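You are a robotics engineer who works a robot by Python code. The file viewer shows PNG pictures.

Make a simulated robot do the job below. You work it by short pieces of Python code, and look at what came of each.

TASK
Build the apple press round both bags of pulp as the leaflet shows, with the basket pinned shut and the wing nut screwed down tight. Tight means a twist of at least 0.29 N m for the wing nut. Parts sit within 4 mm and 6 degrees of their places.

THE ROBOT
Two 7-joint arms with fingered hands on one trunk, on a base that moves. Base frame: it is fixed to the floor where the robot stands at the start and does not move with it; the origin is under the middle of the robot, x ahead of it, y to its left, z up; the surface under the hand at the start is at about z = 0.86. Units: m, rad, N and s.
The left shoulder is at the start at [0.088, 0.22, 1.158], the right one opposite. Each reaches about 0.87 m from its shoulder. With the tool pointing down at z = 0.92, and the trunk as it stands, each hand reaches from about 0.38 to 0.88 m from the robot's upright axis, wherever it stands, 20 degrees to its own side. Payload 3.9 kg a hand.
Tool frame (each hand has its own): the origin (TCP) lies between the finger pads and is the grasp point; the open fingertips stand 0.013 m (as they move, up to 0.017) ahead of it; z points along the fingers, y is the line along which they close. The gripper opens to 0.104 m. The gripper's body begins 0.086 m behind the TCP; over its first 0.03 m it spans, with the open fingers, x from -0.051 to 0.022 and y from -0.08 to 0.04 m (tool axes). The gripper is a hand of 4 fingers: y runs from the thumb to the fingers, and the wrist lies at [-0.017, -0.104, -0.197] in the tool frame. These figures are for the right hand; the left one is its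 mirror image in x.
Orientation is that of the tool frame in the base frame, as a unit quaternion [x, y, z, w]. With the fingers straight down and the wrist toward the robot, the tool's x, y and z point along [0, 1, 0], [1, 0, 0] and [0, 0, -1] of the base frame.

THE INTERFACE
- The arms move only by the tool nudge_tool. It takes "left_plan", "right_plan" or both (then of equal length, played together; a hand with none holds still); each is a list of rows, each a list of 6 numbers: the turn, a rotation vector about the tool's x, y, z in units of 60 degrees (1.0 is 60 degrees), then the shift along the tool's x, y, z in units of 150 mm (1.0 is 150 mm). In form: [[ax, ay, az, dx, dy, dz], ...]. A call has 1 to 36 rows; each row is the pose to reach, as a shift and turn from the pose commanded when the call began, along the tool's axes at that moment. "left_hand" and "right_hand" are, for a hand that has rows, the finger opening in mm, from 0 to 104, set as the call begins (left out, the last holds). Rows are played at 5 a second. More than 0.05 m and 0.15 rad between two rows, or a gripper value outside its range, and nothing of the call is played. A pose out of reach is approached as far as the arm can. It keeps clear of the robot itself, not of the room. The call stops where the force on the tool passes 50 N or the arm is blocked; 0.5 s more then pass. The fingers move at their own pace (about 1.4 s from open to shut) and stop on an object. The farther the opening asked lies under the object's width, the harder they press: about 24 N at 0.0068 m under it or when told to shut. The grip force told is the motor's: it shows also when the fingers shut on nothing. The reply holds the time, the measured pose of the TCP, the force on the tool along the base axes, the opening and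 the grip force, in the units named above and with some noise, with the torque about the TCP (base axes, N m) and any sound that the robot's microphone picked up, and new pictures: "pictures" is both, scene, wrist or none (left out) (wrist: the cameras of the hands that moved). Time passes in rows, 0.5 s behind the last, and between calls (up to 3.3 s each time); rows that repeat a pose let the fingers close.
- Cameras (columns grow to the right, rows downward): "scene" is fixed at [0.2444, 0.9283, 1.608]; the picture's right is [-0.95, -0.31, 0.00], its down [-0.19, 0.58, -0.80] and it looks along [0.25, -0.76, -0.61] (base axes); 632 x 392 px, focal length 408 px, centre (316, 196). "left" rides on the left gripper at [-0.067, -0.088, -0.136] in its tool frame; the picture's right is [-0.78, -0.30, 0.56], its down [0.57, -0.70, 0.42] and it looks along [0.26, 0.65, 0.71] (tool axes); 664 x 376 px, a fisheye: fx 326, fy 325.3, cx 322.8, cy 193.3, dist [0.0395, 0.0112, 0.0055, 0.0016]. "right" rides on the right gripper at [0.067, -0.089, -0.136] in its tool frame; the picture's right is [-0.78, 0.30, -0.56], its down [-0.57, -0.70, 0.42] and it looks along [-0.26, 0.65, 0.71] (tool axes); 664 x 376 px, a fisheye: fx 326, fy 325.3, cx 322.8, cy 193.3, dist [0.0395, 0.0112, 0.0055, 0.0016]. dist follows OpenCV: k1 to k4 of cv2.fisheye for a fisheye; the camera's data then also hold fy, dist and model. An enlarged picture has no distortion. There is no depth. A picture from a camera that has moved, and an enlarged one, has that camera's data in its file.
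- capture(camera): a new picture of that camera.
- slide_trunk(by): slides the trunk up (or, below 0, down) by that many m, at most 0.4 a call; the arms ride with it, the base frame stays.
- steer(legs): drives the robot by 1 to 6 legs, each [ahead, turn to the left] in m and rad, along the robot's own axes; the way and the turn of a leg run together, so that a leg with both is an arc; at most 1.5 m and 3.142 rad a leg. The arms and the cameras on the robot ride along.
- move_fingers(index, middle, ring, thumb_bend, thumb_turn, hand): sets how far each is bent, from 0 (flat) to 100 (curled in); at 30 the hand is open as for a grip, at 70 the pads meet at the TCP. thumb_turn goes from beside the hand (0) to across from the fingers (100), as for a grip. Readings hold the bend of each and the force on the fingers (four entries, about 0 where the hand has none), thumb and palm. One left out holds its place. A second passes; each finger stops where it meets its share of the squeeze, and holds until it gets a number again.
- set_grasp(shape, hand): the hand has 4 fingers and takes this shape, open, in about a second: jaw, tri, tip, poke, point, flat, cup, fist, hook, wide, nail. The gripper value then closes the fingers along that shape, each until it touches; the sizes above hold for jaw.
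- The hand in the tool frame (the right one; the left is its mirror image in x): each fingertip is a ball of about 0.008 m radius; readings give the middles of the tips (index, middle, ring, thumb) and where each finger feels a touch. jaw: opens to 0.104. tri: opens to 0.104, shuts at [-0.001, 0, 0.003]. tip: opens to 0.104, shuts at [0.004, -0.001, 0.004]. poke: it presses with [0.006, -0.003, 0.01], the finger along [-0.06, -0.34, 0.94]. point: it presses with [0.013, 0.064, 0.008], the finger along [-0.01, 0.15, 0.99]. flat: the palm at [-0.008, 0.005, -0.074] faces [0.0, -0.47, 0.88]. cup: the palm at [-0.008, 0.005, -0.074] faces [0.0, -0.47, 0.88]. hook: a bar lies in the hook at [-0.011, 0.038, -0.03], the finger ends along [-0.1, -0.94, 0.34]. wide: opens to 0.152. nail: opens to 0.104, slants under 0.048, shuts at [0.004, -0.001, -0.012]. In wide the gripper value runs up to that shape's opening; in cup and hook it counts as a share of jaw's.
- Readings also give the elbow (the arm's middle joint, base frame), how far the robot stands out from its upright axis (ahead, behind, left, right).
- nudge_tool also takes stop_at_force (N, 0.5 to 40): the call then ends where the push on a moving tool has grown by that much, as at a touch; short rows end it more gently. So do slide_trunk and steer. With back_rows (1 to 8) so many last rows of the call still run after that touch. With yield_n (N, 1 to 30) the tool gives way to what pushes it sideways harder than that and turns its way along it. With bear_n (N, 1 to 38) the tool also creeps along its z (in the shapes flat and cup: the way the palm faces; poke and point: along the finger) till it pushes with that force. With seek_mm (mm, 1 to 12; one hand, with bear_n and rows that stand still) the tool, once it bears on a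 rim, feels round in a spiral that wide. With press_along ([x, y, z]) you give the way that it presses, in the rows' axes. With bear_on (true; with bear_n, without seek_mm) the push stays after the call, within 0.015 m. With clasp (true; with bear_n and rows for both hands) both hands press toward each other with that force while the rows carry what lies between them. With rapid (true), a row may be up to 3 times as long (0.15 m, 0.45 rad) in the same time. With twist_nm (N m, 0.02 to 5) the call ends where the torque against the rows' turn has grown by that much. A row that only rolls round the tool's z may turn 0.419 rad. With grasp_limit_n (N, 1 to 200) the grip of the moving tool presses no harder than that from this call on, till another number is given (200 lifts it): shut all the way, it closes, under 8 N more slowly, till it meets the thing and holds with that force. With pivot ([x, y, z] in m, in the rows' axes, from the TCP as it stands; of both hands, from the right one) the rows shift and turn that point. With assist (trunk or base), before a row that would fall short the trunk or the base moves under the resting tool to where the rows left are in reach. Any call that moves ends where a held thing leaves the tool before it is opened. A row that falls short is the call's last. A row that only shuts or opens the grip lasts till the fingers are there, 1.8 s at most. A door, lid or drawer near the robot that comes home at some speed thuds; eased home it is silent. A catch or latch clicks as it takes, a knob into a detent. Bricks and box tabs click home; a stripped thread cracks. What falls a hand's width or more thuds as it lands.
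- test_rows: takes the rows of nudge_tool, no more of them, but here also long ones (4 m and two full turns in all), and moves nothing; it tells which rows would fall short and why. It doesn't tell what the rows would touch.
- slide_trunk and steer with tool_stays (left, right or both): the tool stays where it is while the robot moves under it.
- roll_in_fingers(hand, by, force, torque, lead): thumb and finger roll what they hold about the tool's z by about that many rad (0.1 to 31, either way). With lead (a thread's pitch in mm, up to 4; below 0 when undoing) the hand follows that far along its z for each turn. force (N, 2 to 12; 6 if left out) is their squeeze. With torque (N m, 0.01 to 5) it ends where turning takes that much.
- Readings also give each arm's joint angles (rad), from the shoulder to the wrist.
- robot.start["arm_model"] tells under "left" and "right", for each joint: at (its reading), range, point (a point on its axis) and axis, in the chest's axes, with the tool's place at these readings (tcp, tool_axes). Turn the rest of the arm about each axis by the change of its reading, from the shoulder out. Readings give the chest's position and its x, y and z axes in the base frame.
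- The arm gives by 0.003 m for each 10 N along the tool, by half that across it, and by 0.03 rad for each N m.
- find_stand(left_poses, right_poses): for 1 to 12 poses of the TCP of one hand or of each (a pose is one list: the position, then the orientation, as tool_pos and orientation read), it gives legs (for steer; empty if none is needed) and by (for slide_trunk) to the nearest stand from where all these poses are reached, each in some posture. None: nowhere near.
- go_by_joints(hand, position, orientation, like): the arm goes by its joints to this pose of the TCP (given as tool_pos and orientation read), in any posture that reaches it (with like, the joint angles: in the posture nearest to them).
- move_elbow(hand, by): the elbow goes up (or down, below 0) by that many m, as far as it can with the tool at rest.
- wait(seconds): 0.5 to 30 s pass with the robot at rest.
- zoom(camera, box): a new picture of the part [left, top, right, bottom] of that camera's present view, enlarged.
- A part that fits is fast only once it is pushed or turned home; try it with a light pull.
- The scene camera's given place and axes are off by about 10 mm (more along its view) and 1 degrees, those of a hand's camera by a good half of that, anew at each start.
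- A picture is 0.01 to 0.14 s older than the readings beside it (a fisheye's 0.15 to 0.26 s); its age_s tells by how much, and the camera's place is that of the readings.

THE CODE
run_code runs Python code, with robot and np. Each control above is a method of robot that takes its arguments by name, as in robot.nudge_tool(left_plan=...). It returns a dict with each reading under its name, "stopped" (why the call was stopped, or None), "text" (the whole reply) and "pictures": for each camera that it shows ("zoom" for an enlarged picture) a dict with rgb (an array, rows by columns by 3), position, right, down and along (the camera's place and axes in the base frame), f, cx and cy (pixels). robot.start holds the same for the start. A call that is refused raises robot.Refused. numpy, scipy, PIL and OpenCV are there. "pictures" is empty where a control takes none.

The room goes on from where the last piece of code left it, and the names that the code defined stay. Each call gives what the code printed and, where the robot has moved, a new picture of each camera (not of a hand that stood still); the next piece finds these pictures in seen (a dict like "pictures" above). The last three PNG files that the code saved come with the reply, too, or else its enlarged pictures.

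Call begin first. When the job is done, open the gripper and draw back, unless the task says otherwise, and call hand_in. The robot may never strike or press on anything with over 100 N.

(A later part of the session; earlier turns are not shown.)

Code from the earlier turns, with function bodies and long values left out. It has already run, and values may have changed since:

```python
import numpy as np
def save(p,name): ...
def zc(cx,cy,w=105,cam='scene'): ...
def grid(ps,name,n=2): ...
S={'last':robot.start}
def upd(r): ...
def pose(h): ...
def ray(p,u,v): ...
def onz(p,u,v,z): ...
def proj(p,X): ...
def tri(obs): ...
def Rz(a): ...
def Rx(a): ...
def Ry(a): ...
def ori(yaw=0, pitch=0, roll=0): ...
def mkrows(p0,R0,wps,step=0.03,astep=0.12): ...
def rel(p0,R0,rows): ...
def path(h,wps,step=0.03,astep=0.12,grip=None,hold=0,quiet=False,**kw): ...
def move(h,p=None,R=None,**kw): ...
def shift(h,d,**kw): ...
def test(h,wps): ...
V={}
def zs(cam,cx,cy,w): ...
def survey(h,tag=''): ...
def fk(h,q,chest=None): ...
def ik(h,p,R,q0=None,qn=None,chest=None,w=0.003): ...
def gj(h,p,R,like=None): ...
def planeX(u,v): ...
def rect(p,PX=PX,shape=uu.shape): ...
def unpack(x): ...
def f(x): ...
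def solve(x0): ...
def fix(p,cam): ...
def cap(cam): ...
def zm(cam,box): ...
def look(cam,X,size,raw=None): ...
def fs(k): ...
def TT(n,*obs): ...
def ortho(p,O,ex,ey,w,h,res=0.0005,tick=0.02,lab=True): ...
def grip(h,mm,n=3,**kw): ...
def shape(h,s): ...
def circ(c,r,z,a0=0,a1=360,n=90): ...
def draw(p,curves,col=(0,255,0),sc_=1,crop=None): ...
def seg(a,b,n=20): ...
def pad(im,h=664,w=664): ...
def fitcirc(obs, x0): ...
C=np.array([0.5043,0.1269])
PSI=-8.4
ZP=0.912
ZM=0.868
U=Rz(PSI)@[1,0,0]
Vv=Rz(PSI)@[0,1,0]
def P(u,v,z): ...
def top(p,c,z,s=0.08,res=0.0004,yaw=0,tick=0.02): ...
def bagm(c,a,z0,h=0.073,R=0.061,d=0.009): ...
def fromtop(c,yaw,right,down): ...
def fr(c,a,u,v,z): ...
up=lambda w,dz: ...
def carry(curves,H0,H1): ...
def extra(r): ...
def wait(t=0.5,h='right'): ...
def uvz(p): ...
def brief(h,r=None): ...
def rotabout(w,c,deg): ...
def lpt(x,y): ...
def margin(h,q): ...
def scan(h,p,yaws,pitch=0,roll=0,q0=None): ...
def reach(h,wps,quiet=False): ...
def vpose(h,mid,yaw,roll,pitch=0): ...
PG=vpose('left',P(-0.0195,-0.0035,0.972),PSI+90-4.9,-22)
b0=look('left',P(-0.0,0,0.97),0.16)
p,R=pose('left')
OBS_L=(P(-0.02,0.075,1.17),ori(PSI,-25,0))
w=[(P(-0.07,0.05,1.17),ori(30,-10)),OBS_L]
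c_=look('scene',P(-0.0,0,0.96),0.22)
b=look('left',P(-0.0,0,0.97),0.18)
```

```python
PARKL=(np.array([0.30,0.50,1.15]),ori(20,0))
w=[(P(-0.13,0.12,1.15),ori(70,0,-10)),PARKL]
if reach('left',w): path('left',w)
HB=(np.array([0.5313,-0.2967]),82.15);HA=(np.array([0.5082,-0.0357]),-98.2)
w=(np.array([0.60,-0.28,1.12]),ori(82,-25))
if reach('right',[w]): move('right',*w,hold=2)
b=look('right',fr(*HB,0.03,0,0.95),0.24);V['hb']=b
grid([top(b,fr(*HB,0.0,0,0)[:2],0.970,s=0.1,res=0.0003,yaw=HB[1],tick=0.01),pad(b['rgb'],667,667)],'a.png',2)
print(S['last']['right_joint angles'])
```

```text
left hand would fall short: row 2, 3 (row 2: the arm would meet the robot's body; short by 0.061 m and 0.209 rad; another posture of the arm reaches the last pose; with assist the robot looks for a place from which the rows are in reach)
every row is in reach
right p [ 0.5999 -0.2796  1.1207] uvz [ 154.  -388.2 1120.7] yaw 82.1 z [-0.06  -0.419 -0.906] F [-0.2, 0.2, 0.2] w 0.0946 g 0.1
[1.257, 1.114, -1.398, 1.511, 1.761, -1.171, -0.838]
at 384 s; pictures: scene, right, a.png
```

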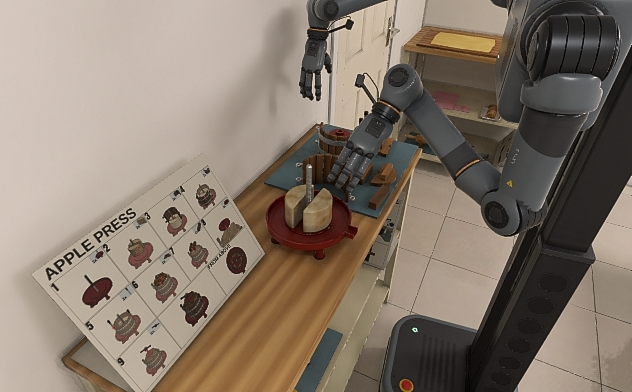

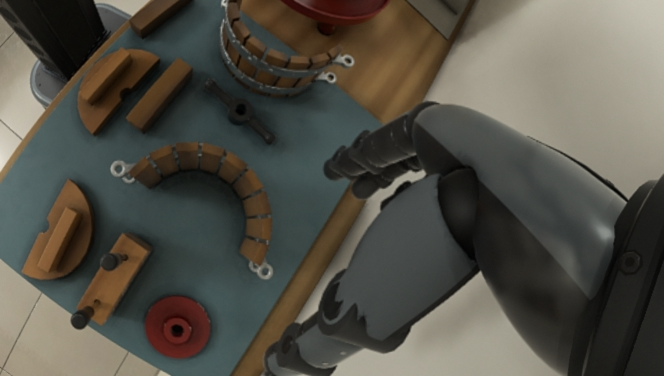

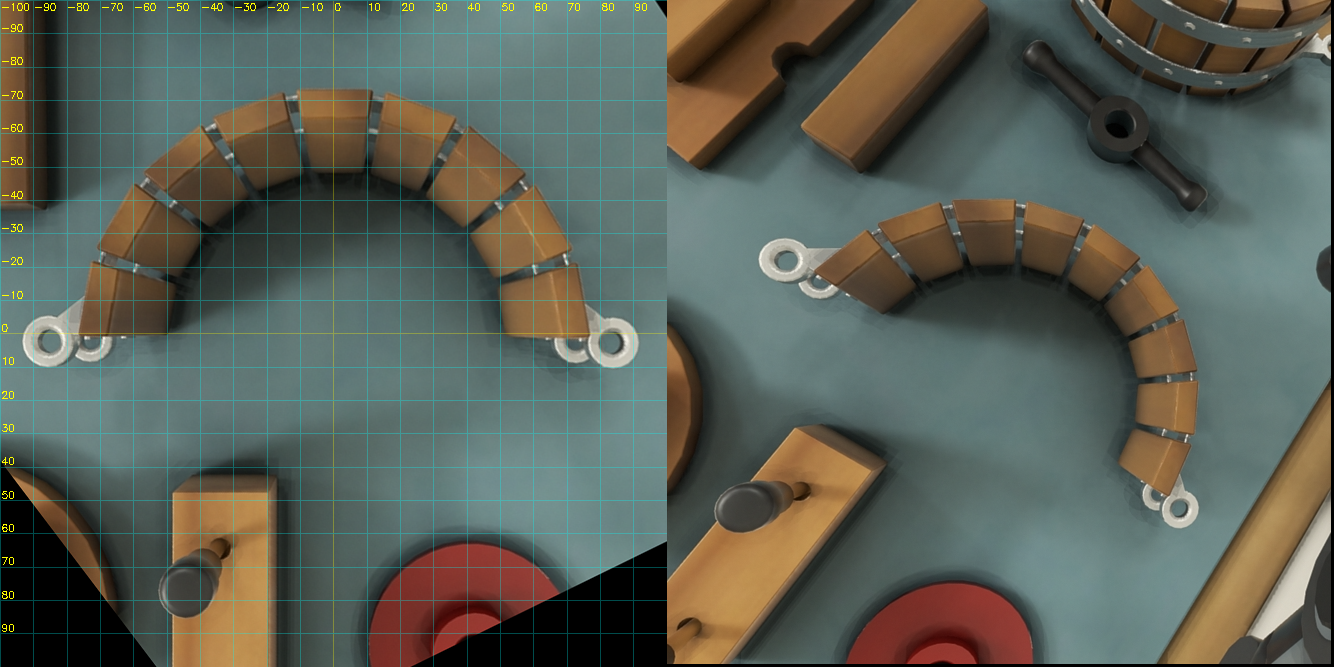

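```python
r=upd(robot.move_elbow(hand='left',by=0.15));extra(r);print(r['left_joint angles'],r['left_elbow']);brief('left')
w=[(P(-0.13,0.12,1.15),ori(70,0,-10)),PARKL]
if reach('left',w): path('left',w)
print(S['last']['left_joint angles'],S['last']['left_elbow'])
```

```text
>> left hand out of reach, approached as far as the arm can: row 1
[-0.208, -0.098, -0.714, 2.042, -0.984, -1.862, 1.927] [0.035, 0.1767, 1.1419]
left p [0.414  0.1387 1.1016] uvz [ -91.1   -1.5 1101.6] yaw 86.2 z [ 0.372 -0.028 -0.928] F [0.4, -0.3, -0.2] w 0.1028 g 0.1
left hand would fall short: row 2, 3 (row 2: the arm would meet the robot's body; short by 0.059 m and 0.192 rad; another posture of the arm reaches the last pose; with assist the robot looks for a place from which the rows are in reach)
[-0.208, -0.098, -0.714, 2.042, -0.984, -1.862, 1.927] [0.035, 0.1767, 1.1419]
at 387 s; pictures: scene
```

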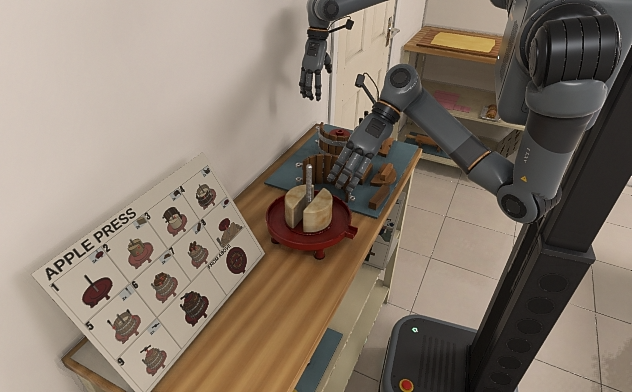

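```python
def jpath(h,qa,n=7):
    q=np.array(S['last'][h+'_joint angles'])
    for t in np.linspace(0,1,n):
        p,R,pts=fk(h,q+(qa-q)*t);print('   tcp',p.round(3),'z',R[:,2].round(2),'wrist',pts[5].round(2),'elbow',pts[3].round(2))
PARKL=(np.array([0.40,0.50,1.15]),ori(-10,0))
qa,e=ik('left',*PARKL);print(qa,e);jpath('left',qa)
```

```text
[ 0.8754  2.2333 -1.5018  2.2025  1.9251 -0.2523 -0.2038] 0.00029610568777187283
   tcp [0.414 0.139 1.101] z [ 0.37 -0.03 -0.93] wrist [0.32 0.04 1.28] elbow [0.03 0.17 1.14]
   tcp [0.448 0.079 1.053] z [ 0.17 -0.17 -0.97] wrist [0.32 0.06 1.24] elbow [0.08 0.28 1.14]
   tcp [0.432 0.087 0.993] z [-0.09 -0.04 -1.  ] wrist [0.34 0.11 1.2 ] elbow [0.13 0.38 1.19]
   tcp [0.407 0.171 0.958] z [-0.27  0.13 -0.95] wrist [0.37 0.2  1.18] elbow [0.16 0.46 1.28]
   tcp [0.393 0.287 0.978] z [-0.37  0.17 -0.91] wrist [0.39 0.32 1.2 ] elbow [0.16 0.5  1.39]
   tcp [0.394 0.396 1.047] z [-0.31  0.07 -0.95] wrist [0.37 0.44 1.26] elbow [0.11 0.5  1.49]
   tcp [0.4  0.5  1.15] z [-0.  0. -1.] wrist [0.3  0.53 1.35] elbow [0.03 0.47 1.56]
at 387 s; pictures: none, as the robot has not moved
```

```python
R=pose('left')[1]
for w in [[([0.45,0.14,1.2],R),([0.52,0.25,1.22],ori(86,0,-15)),([0.52,0.45,1.22],ori(60,0,0)),([0.45,0.5,1.2],ori(0,0,0))],
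          [([0.45,0.14,1.2],R),([0.52,0.16,1.2],ori(40,0,-15)),([0.52,0.35,1.22],ori(20,0,0)),([0.45,0.5,1.2],ori(0,0,0))],
          [([0.42,0.25,1.12],R),([0.42,0.45,1.12],R),([0.45,0.5,1.15],ori(0,0,0))]]:
    if reach('left',w):
        path('left',w);break
print(S['last']['left_joint angles'],S['last']['left_elbow'])
```

```text
left hand would fall short: row 1, 2 (row 1: the arm would meet the robot's body; short by 0.045 m and 0.0 rad; another posture of the arm reaches the last pose; with assist the robot looks for a place from which the rows are in reach)
left hand would fall short: row 1, 2 (row 1: the arm would meet the robot's body; short by 0.045 m and 0.0 rad; another posture of the arm reaches the last pose; with assist the robot looks for a place from which the rows are in reach)
every row is in reach
left p [0.4501 0.5026 1.1489] uvz [-108.5  363.8 1148.9] yaw 0.3 z [ 0.001 -0.004 -1.   ] F [0.4, 0.8, -0.3] w 0.1028 g 0.0
[-0.379, 0.937, 0.415, 2.079, 0.998, -1.176, 0.098] [0.0039, 0.4608, 1.2711]
at 395 s; pictures: scene, left
```

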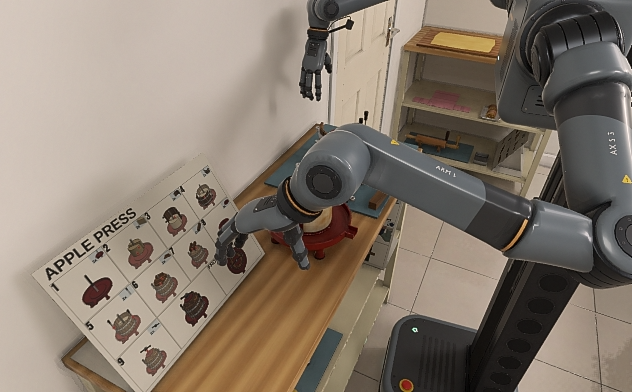

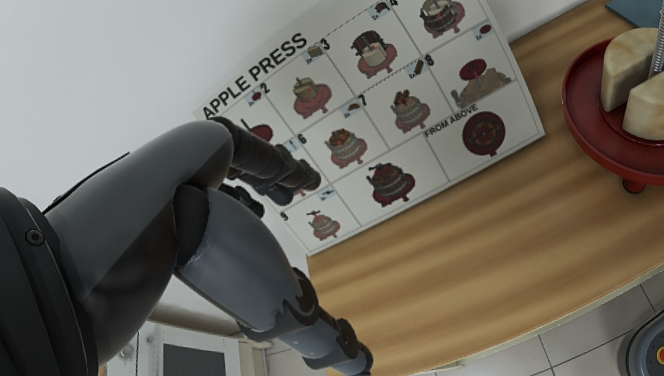

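```python
PARKL=(np.array([0.22,0.66,1.12]),ori(45,0))
if reach('left',[PARKL]): move('left',*PARKL)
def halfm(c,a,z0,H=0.102):
    cv=[circ(c,0.076,z0+H,a-88,a+88,50),circ(c,0.0675,z0+H,a-88,a+88,50),circ(c,0.0675,z0,a-88,a+88,50)]
    for s_,zs_ in ((1,(0.037,0.092)),(-1,(0.026,0.080))):
        for z in zs_: cv.append(circ(fr(c,a,0,s_*0.089,0),0.0078,z0+z,n=20))
    return cv
HB=(fr(*HB,-0.0015,0,0)[:2],82.15)
GB=(fr(*HB,0.0712,0,0.963),ori(HB[1],-5,0))
ZF=0.908
PB_=(P(0.0712,0,0.963+ZF-ZM),ori(PSI,-5,0))
shape('right','tri')
reach('right',[up(GB,0.06),GB,up(GB,0.13),([0.58,-0.08,1.12],ori(30,-5)),up(PB_,0.10),PB_])
path('right',[up(GB,0.08),up(GB,0.03)],grip=34,step=0.02,hold=2)
mB=halfm(*HB,ZM)
b=look('right',fr(*HB,0.06,0.02,0.96),0.14);c_=look('scene',fr(*HB,0.04,0,0.96),0.24)
grid([draw(b,mB),pad(draw(c_,mB))],'a.png',2)
```

```text
every row is in reach
left p [0.2189 0.6589 1.1193] uvz [-360.1  484.6 1119.3] yaw 45.2 z [ 0.003  0.001 -1.   ] F [-0.1, -0.3, -0.4] w 0.1028 g 0.1
every row is in reach
right p [ 0.5399 -0.2284  0.9931] uvz [  87.1 -346.3  993.1] yaw 82.0 z [-0.012 -0.087 -0.996] F [-0.6, 0.1, 0.4] w 0.0316 g 0.0
at 404 s; pictures: scene, right, left, a.png
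```

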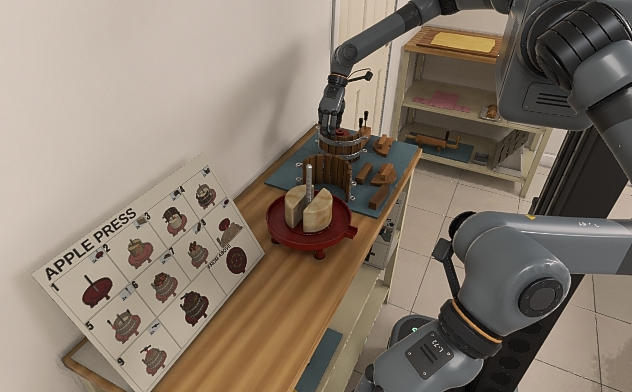

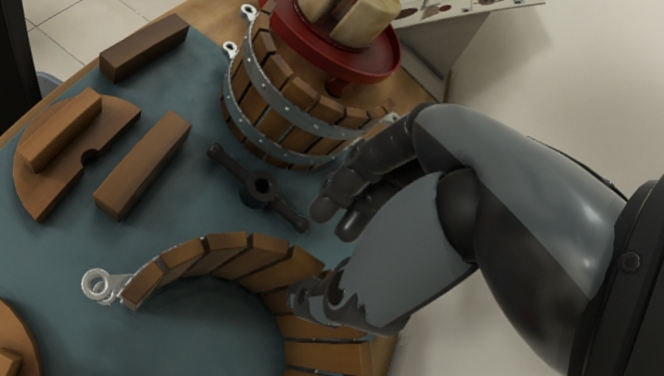

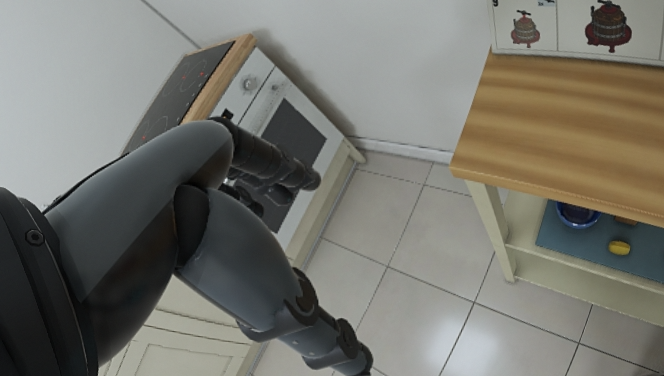

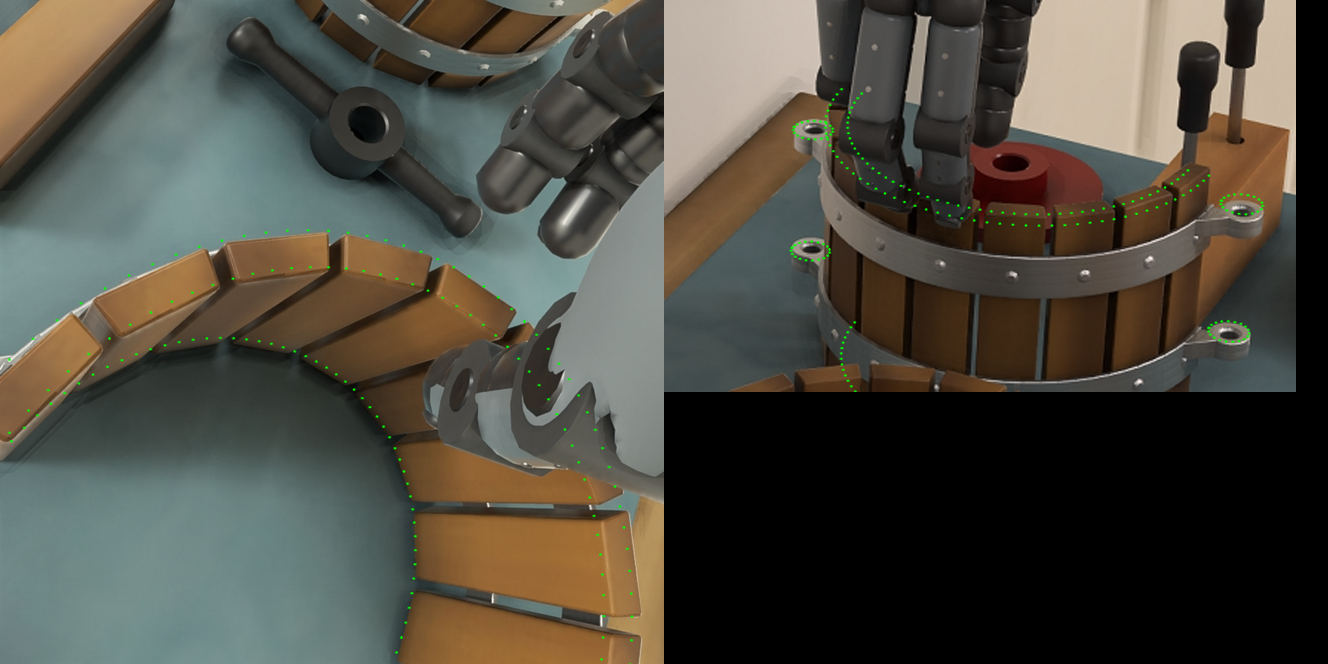

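```python
GB=(fr(*HB,0.0725,0,0.959),ori(HB[1],-5,0))
move('right',*GB,step=0.006,stop_at_force=4,hold=1)
grip('right',0,6,grasp_limit_n=24)
HG=pose('right');brief('right');print(S['last']['right_touch'])
c0=look('scene',fr(*HB,0.04,0,0.93),0.26)
shift('right',[0,0,0.03],step=0.005,hold=4);print(S['last']['right_mean force'],S['last']['right_finger forces'])
m=carry(mB,HG,pose('right'))
b=look('right',fr(*HB,0.03,0.04,0.97),0.2);c_=look('scene',fr(*HB,0.04,0,0.96),0.26)
grid([draw(b,m),np.vstack([pad(draw(c0,mB),332),pad(draw(c_,m)[30:],332)])],'a.png',2)
```

```text
right p [ 0.5416 -0.2263  0.9593] uvz [  88.5 -344.   959.3] yaw 82.0 z [-0.01  -0.087 -0.996] F [0.4, -0.6, -0.4] w 0.0316 g 0.1
  w 0.0025 g 24.3 ff [13.6, 10.6, 0.0, 0.0, 24.5, 0.1] tips [[0.007, 0.008, 0.005], [-0.011, 0.009, 0.005], [-0.03, -0.005, -0.065], [0.0, -0.014, 0.003]] F [-0.3, 0.04, 0.0] None
right p [ 0.5416 -0.2259  0.9592] uvz [  88.4 -343.6  959.2] yaw 82.0 z [-0.01  -0.087 -0.996] F [1.0, 1.0, -0.2] w 0.0025 g 24.3
[[0.0067, 0.0048, 0.0047], [-0.0106, 0.0043, 0.0044], None, [-0.0004, -0.0075, 0.0017]]
right p [ 0.5418 -0.2234  0.99  ] uvz [  88.3 -341.1  990. ] yaw 82.0 z [-0.01  -0.087 -0.996] F [0.2, -0.2, -2.7] w 0.0023 g 23.9
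[-0.18, 0.23, -2.24] [13.6, 10.5, 0.0, 0.1, 24.0, 0.0]
at 411 s; pictures: scene, right, a.png
```

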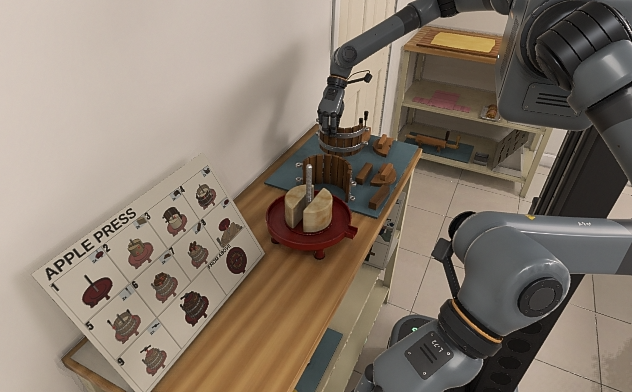

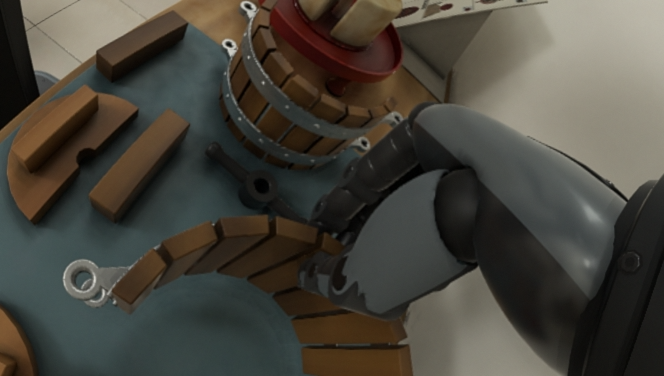

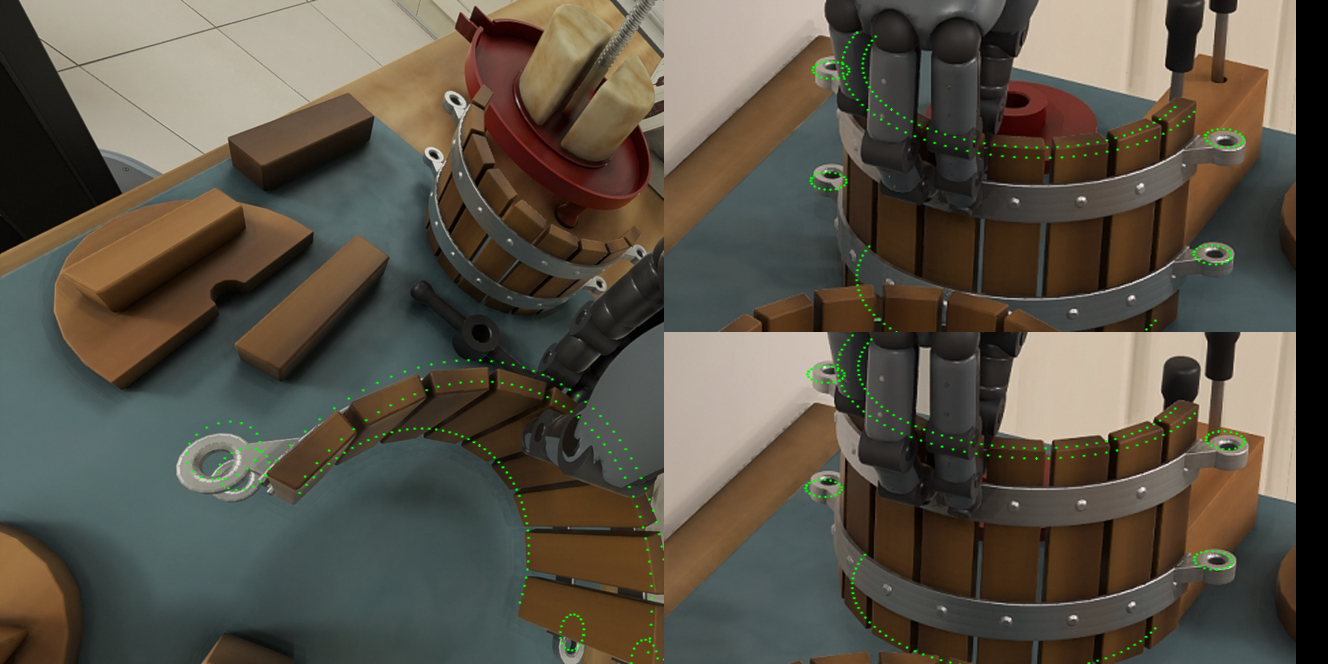

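```python
PB_=(P(0.0735,0,0.959+ZF-ZM),ori(PSI,-5,0))
w=[up(GB,0.15),([0.56,-0.12,1.16],ori(45,-5)),([0.575,0.0,1.195],ori(10,-5)),(PB_[0]+[0,0,0.196],PB_[1])]
if reach('right',w+[PB_]):
    path('right',w,step=0.02,astep=0.08)
    move('right',*up(PB_,0.09),step=0.012,stop_at_force=4,hold=2)
m=carry(mB,HG,pose('right'))
b=look('right',P(0.02,0.04,1.06),0.2);c_=look('scene',P(0.02,0,1.03),0.32)
grid([draw(b,m),pad(draw(c_,m))],'a.png',2)
```

```text
every row is in reach
right p [0.5748 0.1138 1.1945] uvz [  71.7   -2.7 1194.5] yaw -8.2 z [-0.088  0.013 -0.996] F [-0.8, -0.6, -2.7] w 0.002 g 23.9
right p [0.5795 0.1166 1.0891] uvz [  75.9    0.8 1089.1] yaw -8.2 z [-0.087  0.015 -0.996] F [-0.2, 0.3, -3.2] w 0.002 g 24.0
at 422 s; pictures: scene, right, a.png
```

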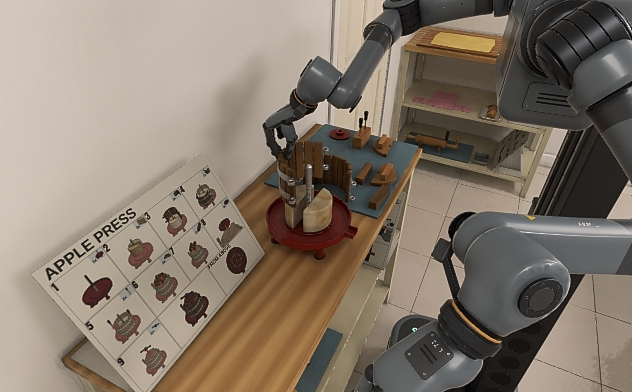

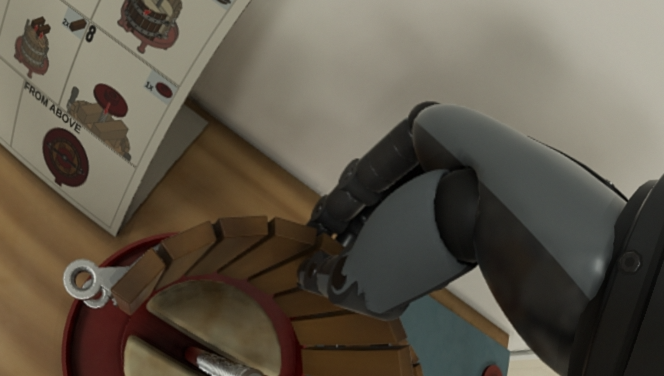

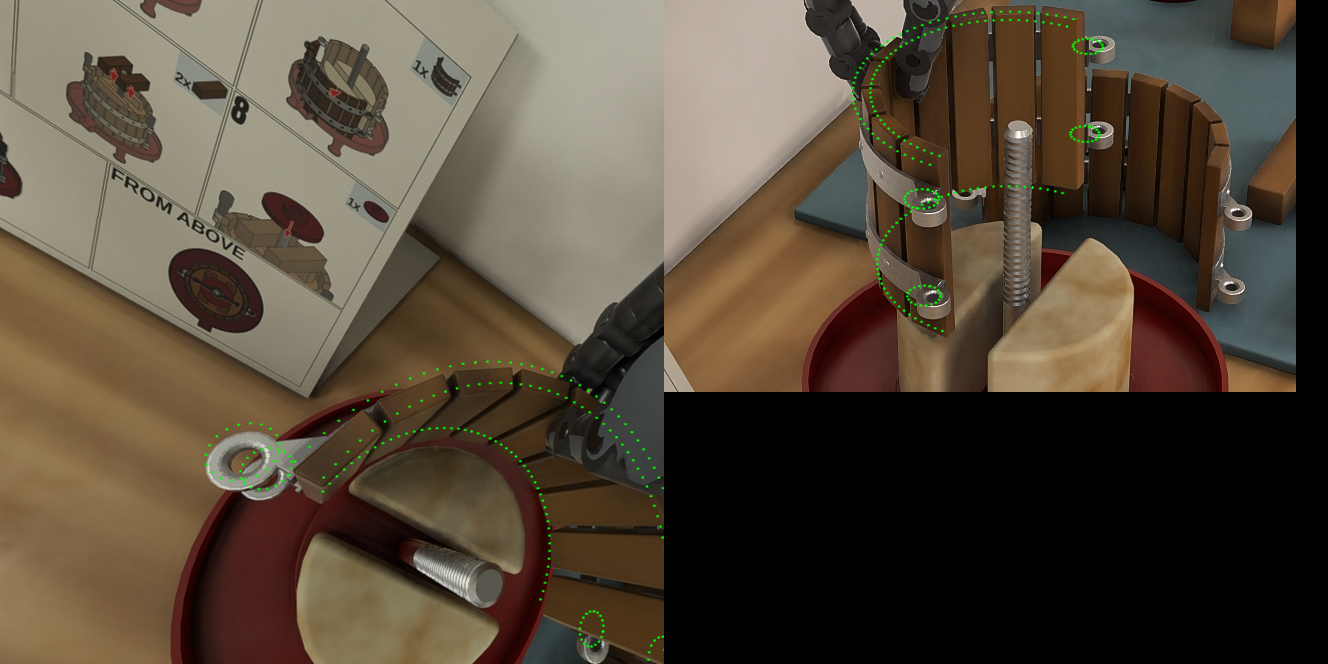

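```python
move('right',P(0.078,0,PB_[0][2]+0.012),PB_[1],step=0.006,stop_at_force=3,hold=2)
m=carry(mB,HG,pose('right'))
b=look('right',P(0.0,0.06,0.98),0.2);c_=look('scene',P(0.01,0,0.965),0.27)
mH=halfm(C,PSI,ZF)
grid([draw(b,[circ(C,.0645,ZP),circ(C,.1135,.924)]),pad(draw(c_,mH))],'a.png',2)
```

```text
right p [0.5797 0.1155 1.0113] uvz [  76.3   -0.3 1011.3] yaw -8.5 z [-0.087  0.012 -0.996] F [-0.7, -0.2, -1.8] w 0.0014 g 24.0
at 426 s; pictures: scene, right, a.png
```

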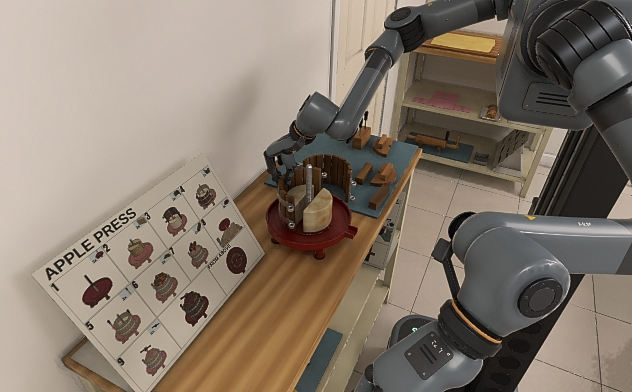

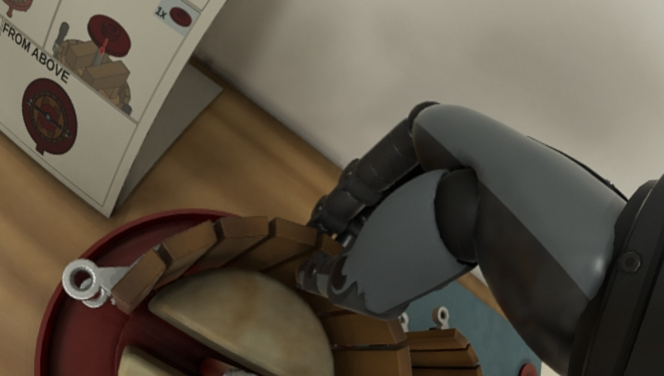

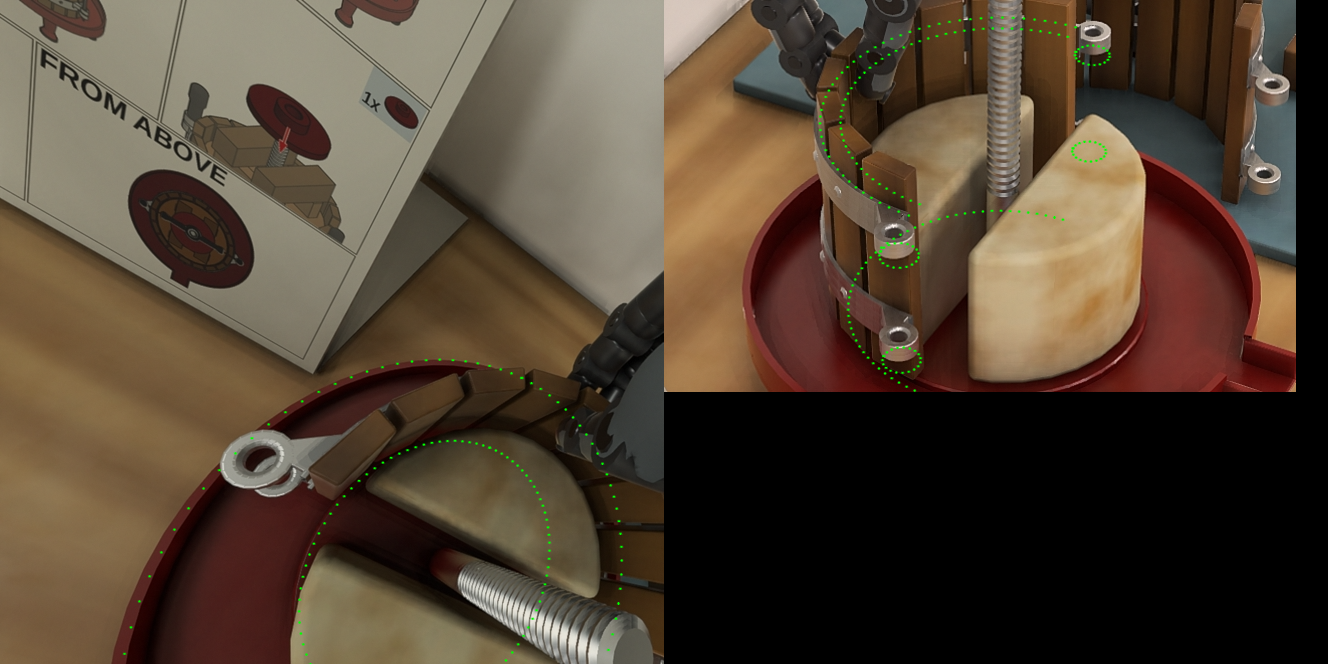

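```python
X,e=tri([(b,255,459),(c_,229,232)]);print(uvz(X),e)
print(uvz(onz(c_,430,30,X[2]-0.0115)),uvz(onz(c_,234,335,X[2]-0.055)))
shift('right',[0,0,-0.018],step=0.001,stop_at_force=3)
print(wait(),S['last']['right_ft_torque'])
b=look('right',P(0.0,0.06,0.98),0.2);c_=look('scene',P(0.01,0,0.965),0.27)
grid([draw(b,[circ(C,.0645,ZP),circ(C,.1135,.924)]),pad(draw(c_,mH))],'a.png',2)
```

```text
[0.0017 0.0898 1.0117] [0.0003 0.0003]
[ 0.0006 -0.0911  1.0002] [0.0021 0.0877 0.9567]
right p [0.5787 0.1157 1.0016] uvz [  75.2   -0.2 1001.6] yaw -8.5 z [-0.087  0.012 -0.996] F [-0.6, 0.6, -2.0] w 0.0014 g 24.2
   >> stopped in row 15 (right hand): the force on the tool changed by as much as was asked; the commanded pose now lies on the row's line, as far along as the tool got
[-0.08  0.16 -1.83] [-0.05, -0.08, -0.01]
at 430 s; pictures: scene, right, a.png
```

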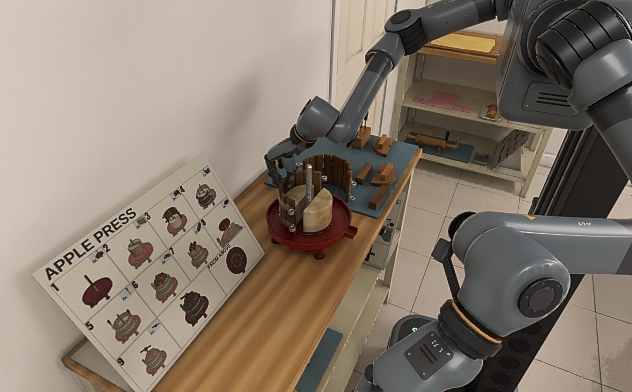

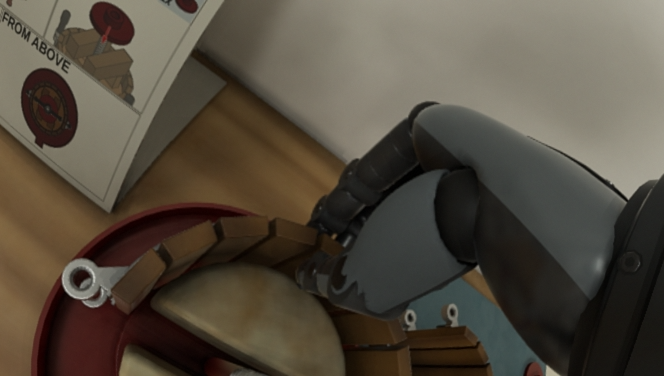

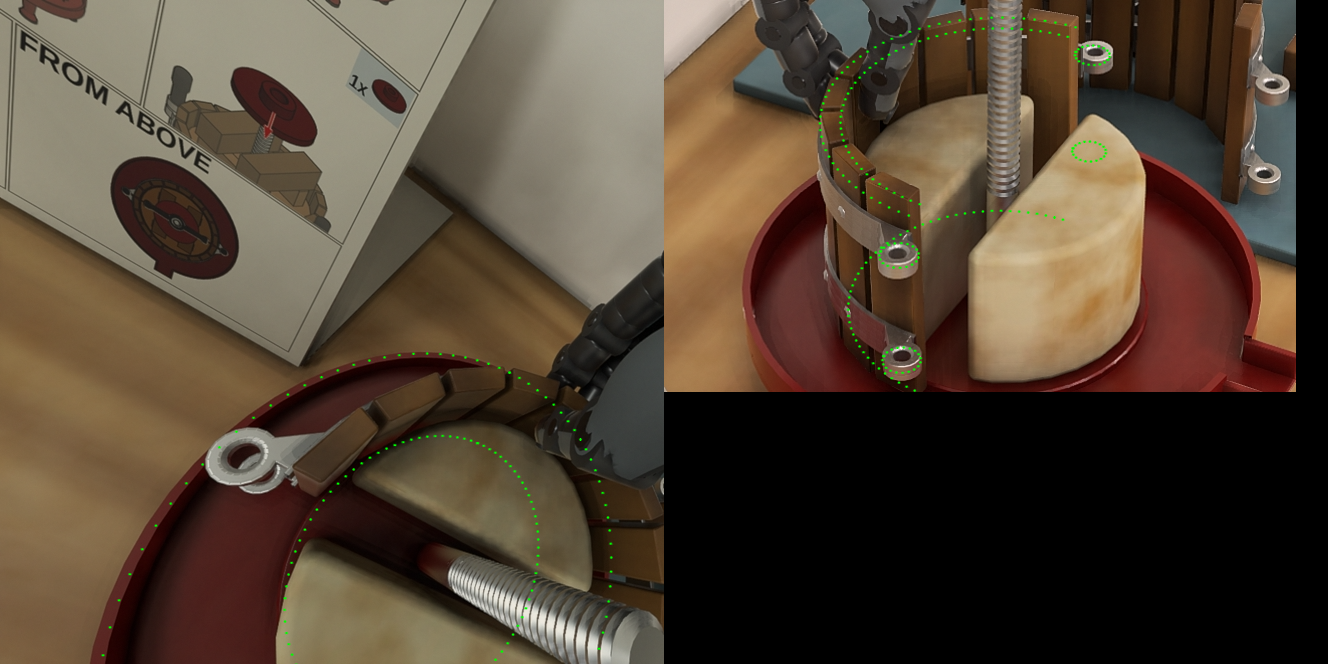

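```python
shift('right',[0,0,-0.0008],hold=3);print(S['last']['right_mean force'])
grip('right',26,5)
shift('right',[0,0,0.035],step=0.006,stop_at_force=3)
OBS_R=(P(-0.0,-0.067,1.17),ori(PSI,-30,0))
w=[(P(0.07,-0.02,1.15),ori(PSI,-10)),OBS_R]
if reach('right',w): path('right',w,hold=2)
def ring(c,r,z,n=120): return circ(c,r,z,n=n)
b=look('right',P(0.0,0,0.98),0.24);c_=look('scene',P(0.01,0,0.965),0.27)
print(uvz(b['position']))
ZF=0.909;mH=halfm(C,PSI,ZF)
grid([top(b,C,0.9125,s=0.125,res=0.0003,yaw=PSI,tick=0.01),top(b,C,1.011,s=0.125,res=0.0003,yaw=PSI,tick=0.01)],'a.png',2)
```

```text
right p [0.5815 0.1169 1.0004] uvz [  77.8    1.4 1000.4] yaw -8.5 z [-0.087  0.012 -0.996] F [-0.3, 0.2, 0.1] w 0.0014 g 24.2
[-0.43, -0.26, -0.02]
  w 0.0255 g 0.0 ff [0.0, 0.0, 0.1, 0.0, 0.0, 0.1] tips [[0.008, 0.021, 0.004], [-0.011, 0.021, 0.004], [-0.03, -0.007, -0.055], [0.001, -0.021, 0.003]] F [-0.28, -0.02, 0.46] None
right p [0.5795 0.116  1.0358] uvz [  76.     0.2 1035.8] yaw -8.5 z [-0.09   0.012 -0.996] F [0.1, 0.0, 0.0] w 0.0255 g 0.0
every row is in reach
right p [0.4936 0.0588 1.1668] uvz [  -0.6  -68.9 1166.8] yaw -8.4 z [-0.489  0.076 -0.869] F [-0.6, 0.4, 0.1] w 0.0255 g 0.0
[-0.0132 -0.0054  1.3287]
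at 437 s; pictures: scene, right, a.png
```

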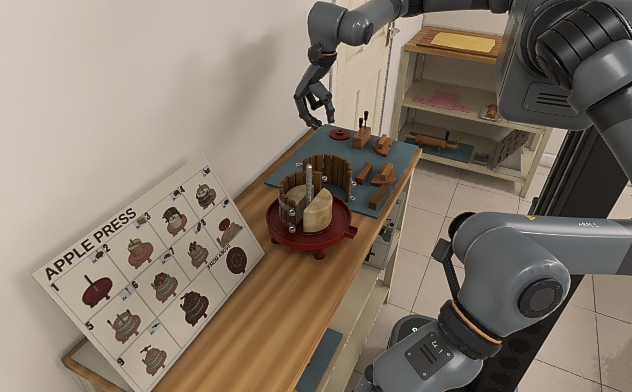

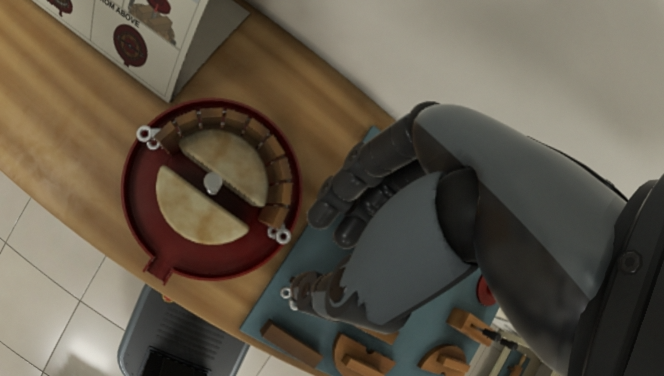

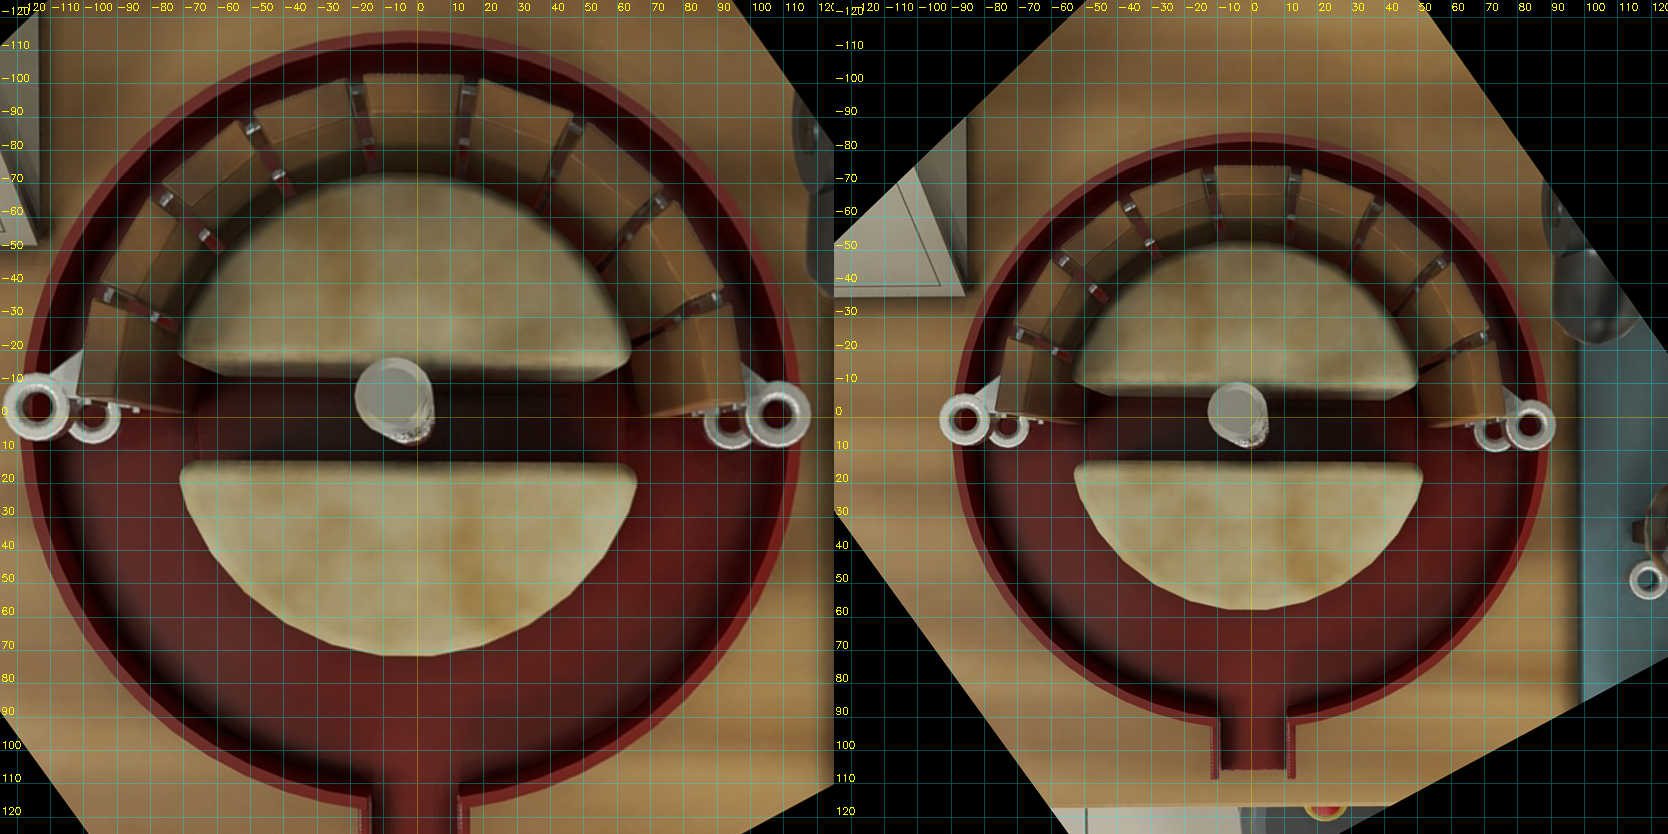

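```python
HA=(np.array([0.5082,-0.0357]),-98.2)
ZM=0.8668
GA=(fr(*HA,0.0725,0.0015,0.959),ori(HA[1]+180,5,0))
print(GA[0],GA[1][:,0],Rz(HA[1])@[0,1,0])
GA=(fr(*HA,0.0725,0,0.959)+0.0015*GA[1][:,0],GA[1])
w=[([0.52,-0.08,1.15],ori(40,0)),up(GA,0.10),up(GA,0.03)]
if reach('right',w+[GA]): path('right',w,grip=34,step=0.02,hold=2)
mA=halfm(*HA,ZM)
b=look('right',fr(*HA,0.04,-0.02,0.96),0.18);c_=look('scene',fr(*HA,0.03,0,0.96),0.26)
grid([draw(b,mA),pad(draw(c_,mA))],'a.png',2)
```

```text
[ 0.4993 -0.1077  0.959 ] [-0.9898  0.1426  0.    ] [ 0.9898 -0.1426  0.    ]
every row is in reach
right p [ 0.4971 -0.1057  0.9935] uvz [  26.9 -231.2  993.5] yaw 82.1 z [ 0.012  0.085 -0.996] F [0.6, -0.1, 0.2] w 0.0328 g 0.0
at 441 s; pictures: scene, right, a.png
```

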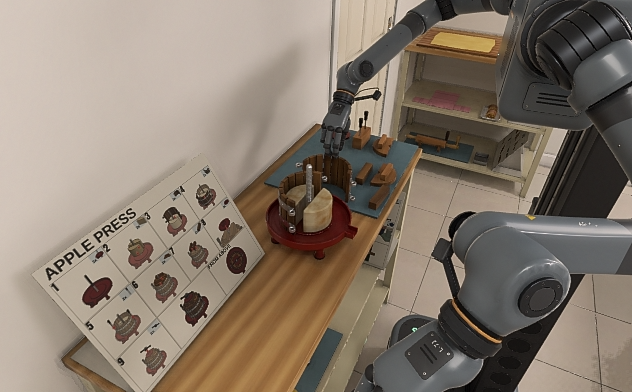

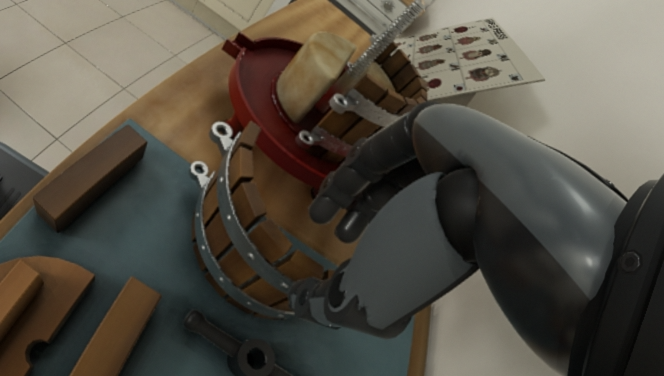

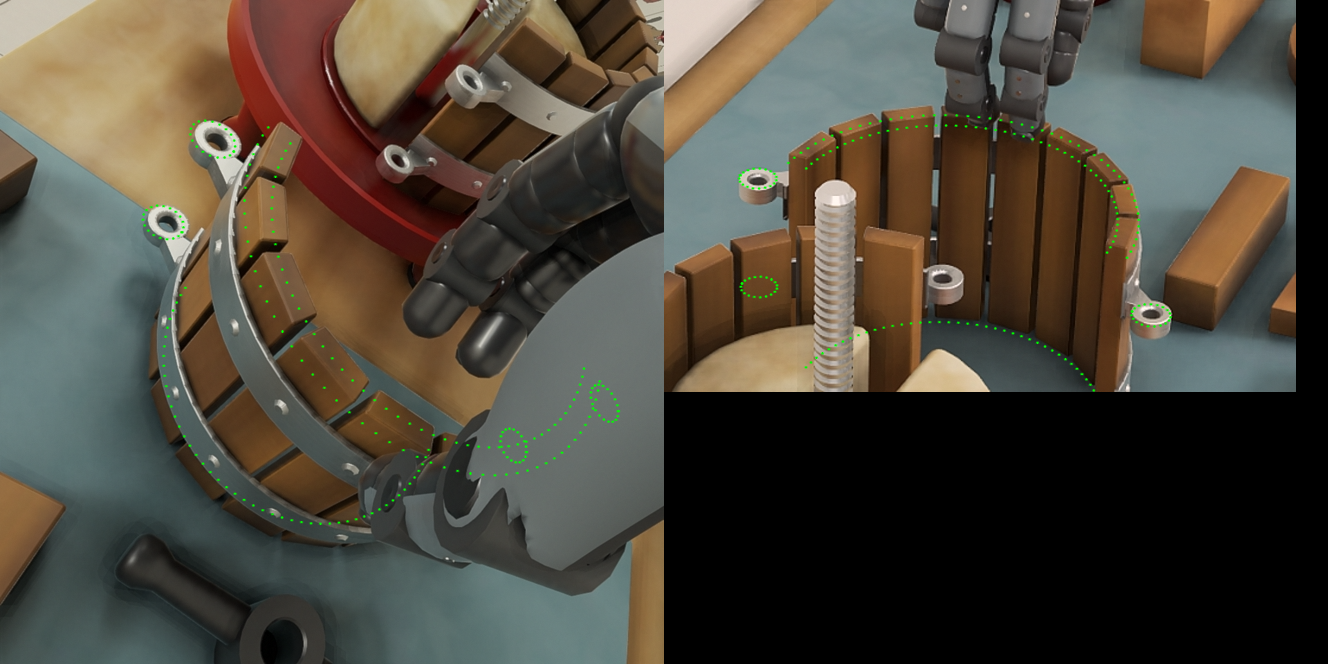

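```python
def halfm(c,a,z0,H=0.105):
    cv=[circ(c,0.076,z0+H,a-88,a+88,50),circ(c,0.0675,z0+H,a-88,a+88,50),circ(c,0.076,z0,a-88,a+88,50)]
    for s_,zs_ in ((1,(0.038,0.093)),(-1,(0.027,0.0815))):
        for z in zs_: cv.append(circ(fr(c,a,0,s_*0.089,0),0.0078,z0+z,n=20))
    return cv
mA=halfm(*HA,ZM)
move('right',*GA,step=0.006,stop_at_force=4,hold=1)
grip('right',0,6,grasp_limit_n=24)
HG=pose('right');brief('right');print(S['last']['right_touch'])
shift('right',[0,0,0.03],step=0.005,hold=4);print(S['last']['right_mean force'],S['last']['right_finger forces'])
m=carry(mA,HG,pose('right'))
b=look('right',fr(*HA,0.04,-0.04,0.97),0.2);c_=look('scene',fr(*HA,0.03,0,0.97),0.26)
grid([draw(b,m),pad(draw(c_,m))],'a.png',2)
```

```text
right p [ 0.4946 -0.1082  0.9577] uvz [  24.7 -234.   957.7] yaw 81.5 z [ 0.01   0.085 -0.996] F [-0.6, 0.0, -0.4] w 0.0328 g 0.1
  w 0.0066 g 23.8 ff [10.0, 11.9, 0.0, 0.0, 22.0, 0.1] tips [[0.008, 0.01, 0.004], [-0.011, 0.01, 0.004], [-0.03, -0.005, -0.064], [-0.0, -0.011, 0.002]] F [-0.03, 0.1, 0.08] None
right p [ 0.4947 -0.1084  0.9575] uvz [  24.9 -234.2  957.5] yaw 81.6 z [ 0.01   0.085 -0.996] F [-0.5, 0.1, -0.8] w 0.0066 g 23.8
[[0.0078, 0.0055, 0.0033], [-0.0105, 0.0051, 0.0029], None, [0.0003, -0.0064, 0.0026]]
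right p [ 0.4971 -0.1092  0.987 ] uvz [  27.4 -234.6  987. ] yaw 81.5 z [ 0.01   0.083 -0.996] F [-0.3, -0.2, -1.9] w 0.0067 g 24.2
[-0.07, 0.11, -2.35] [11.3, 11.5, 0.0, 0.0, 22.6, 0.0]
at 448 s; pictures: scene, right, a.png
```

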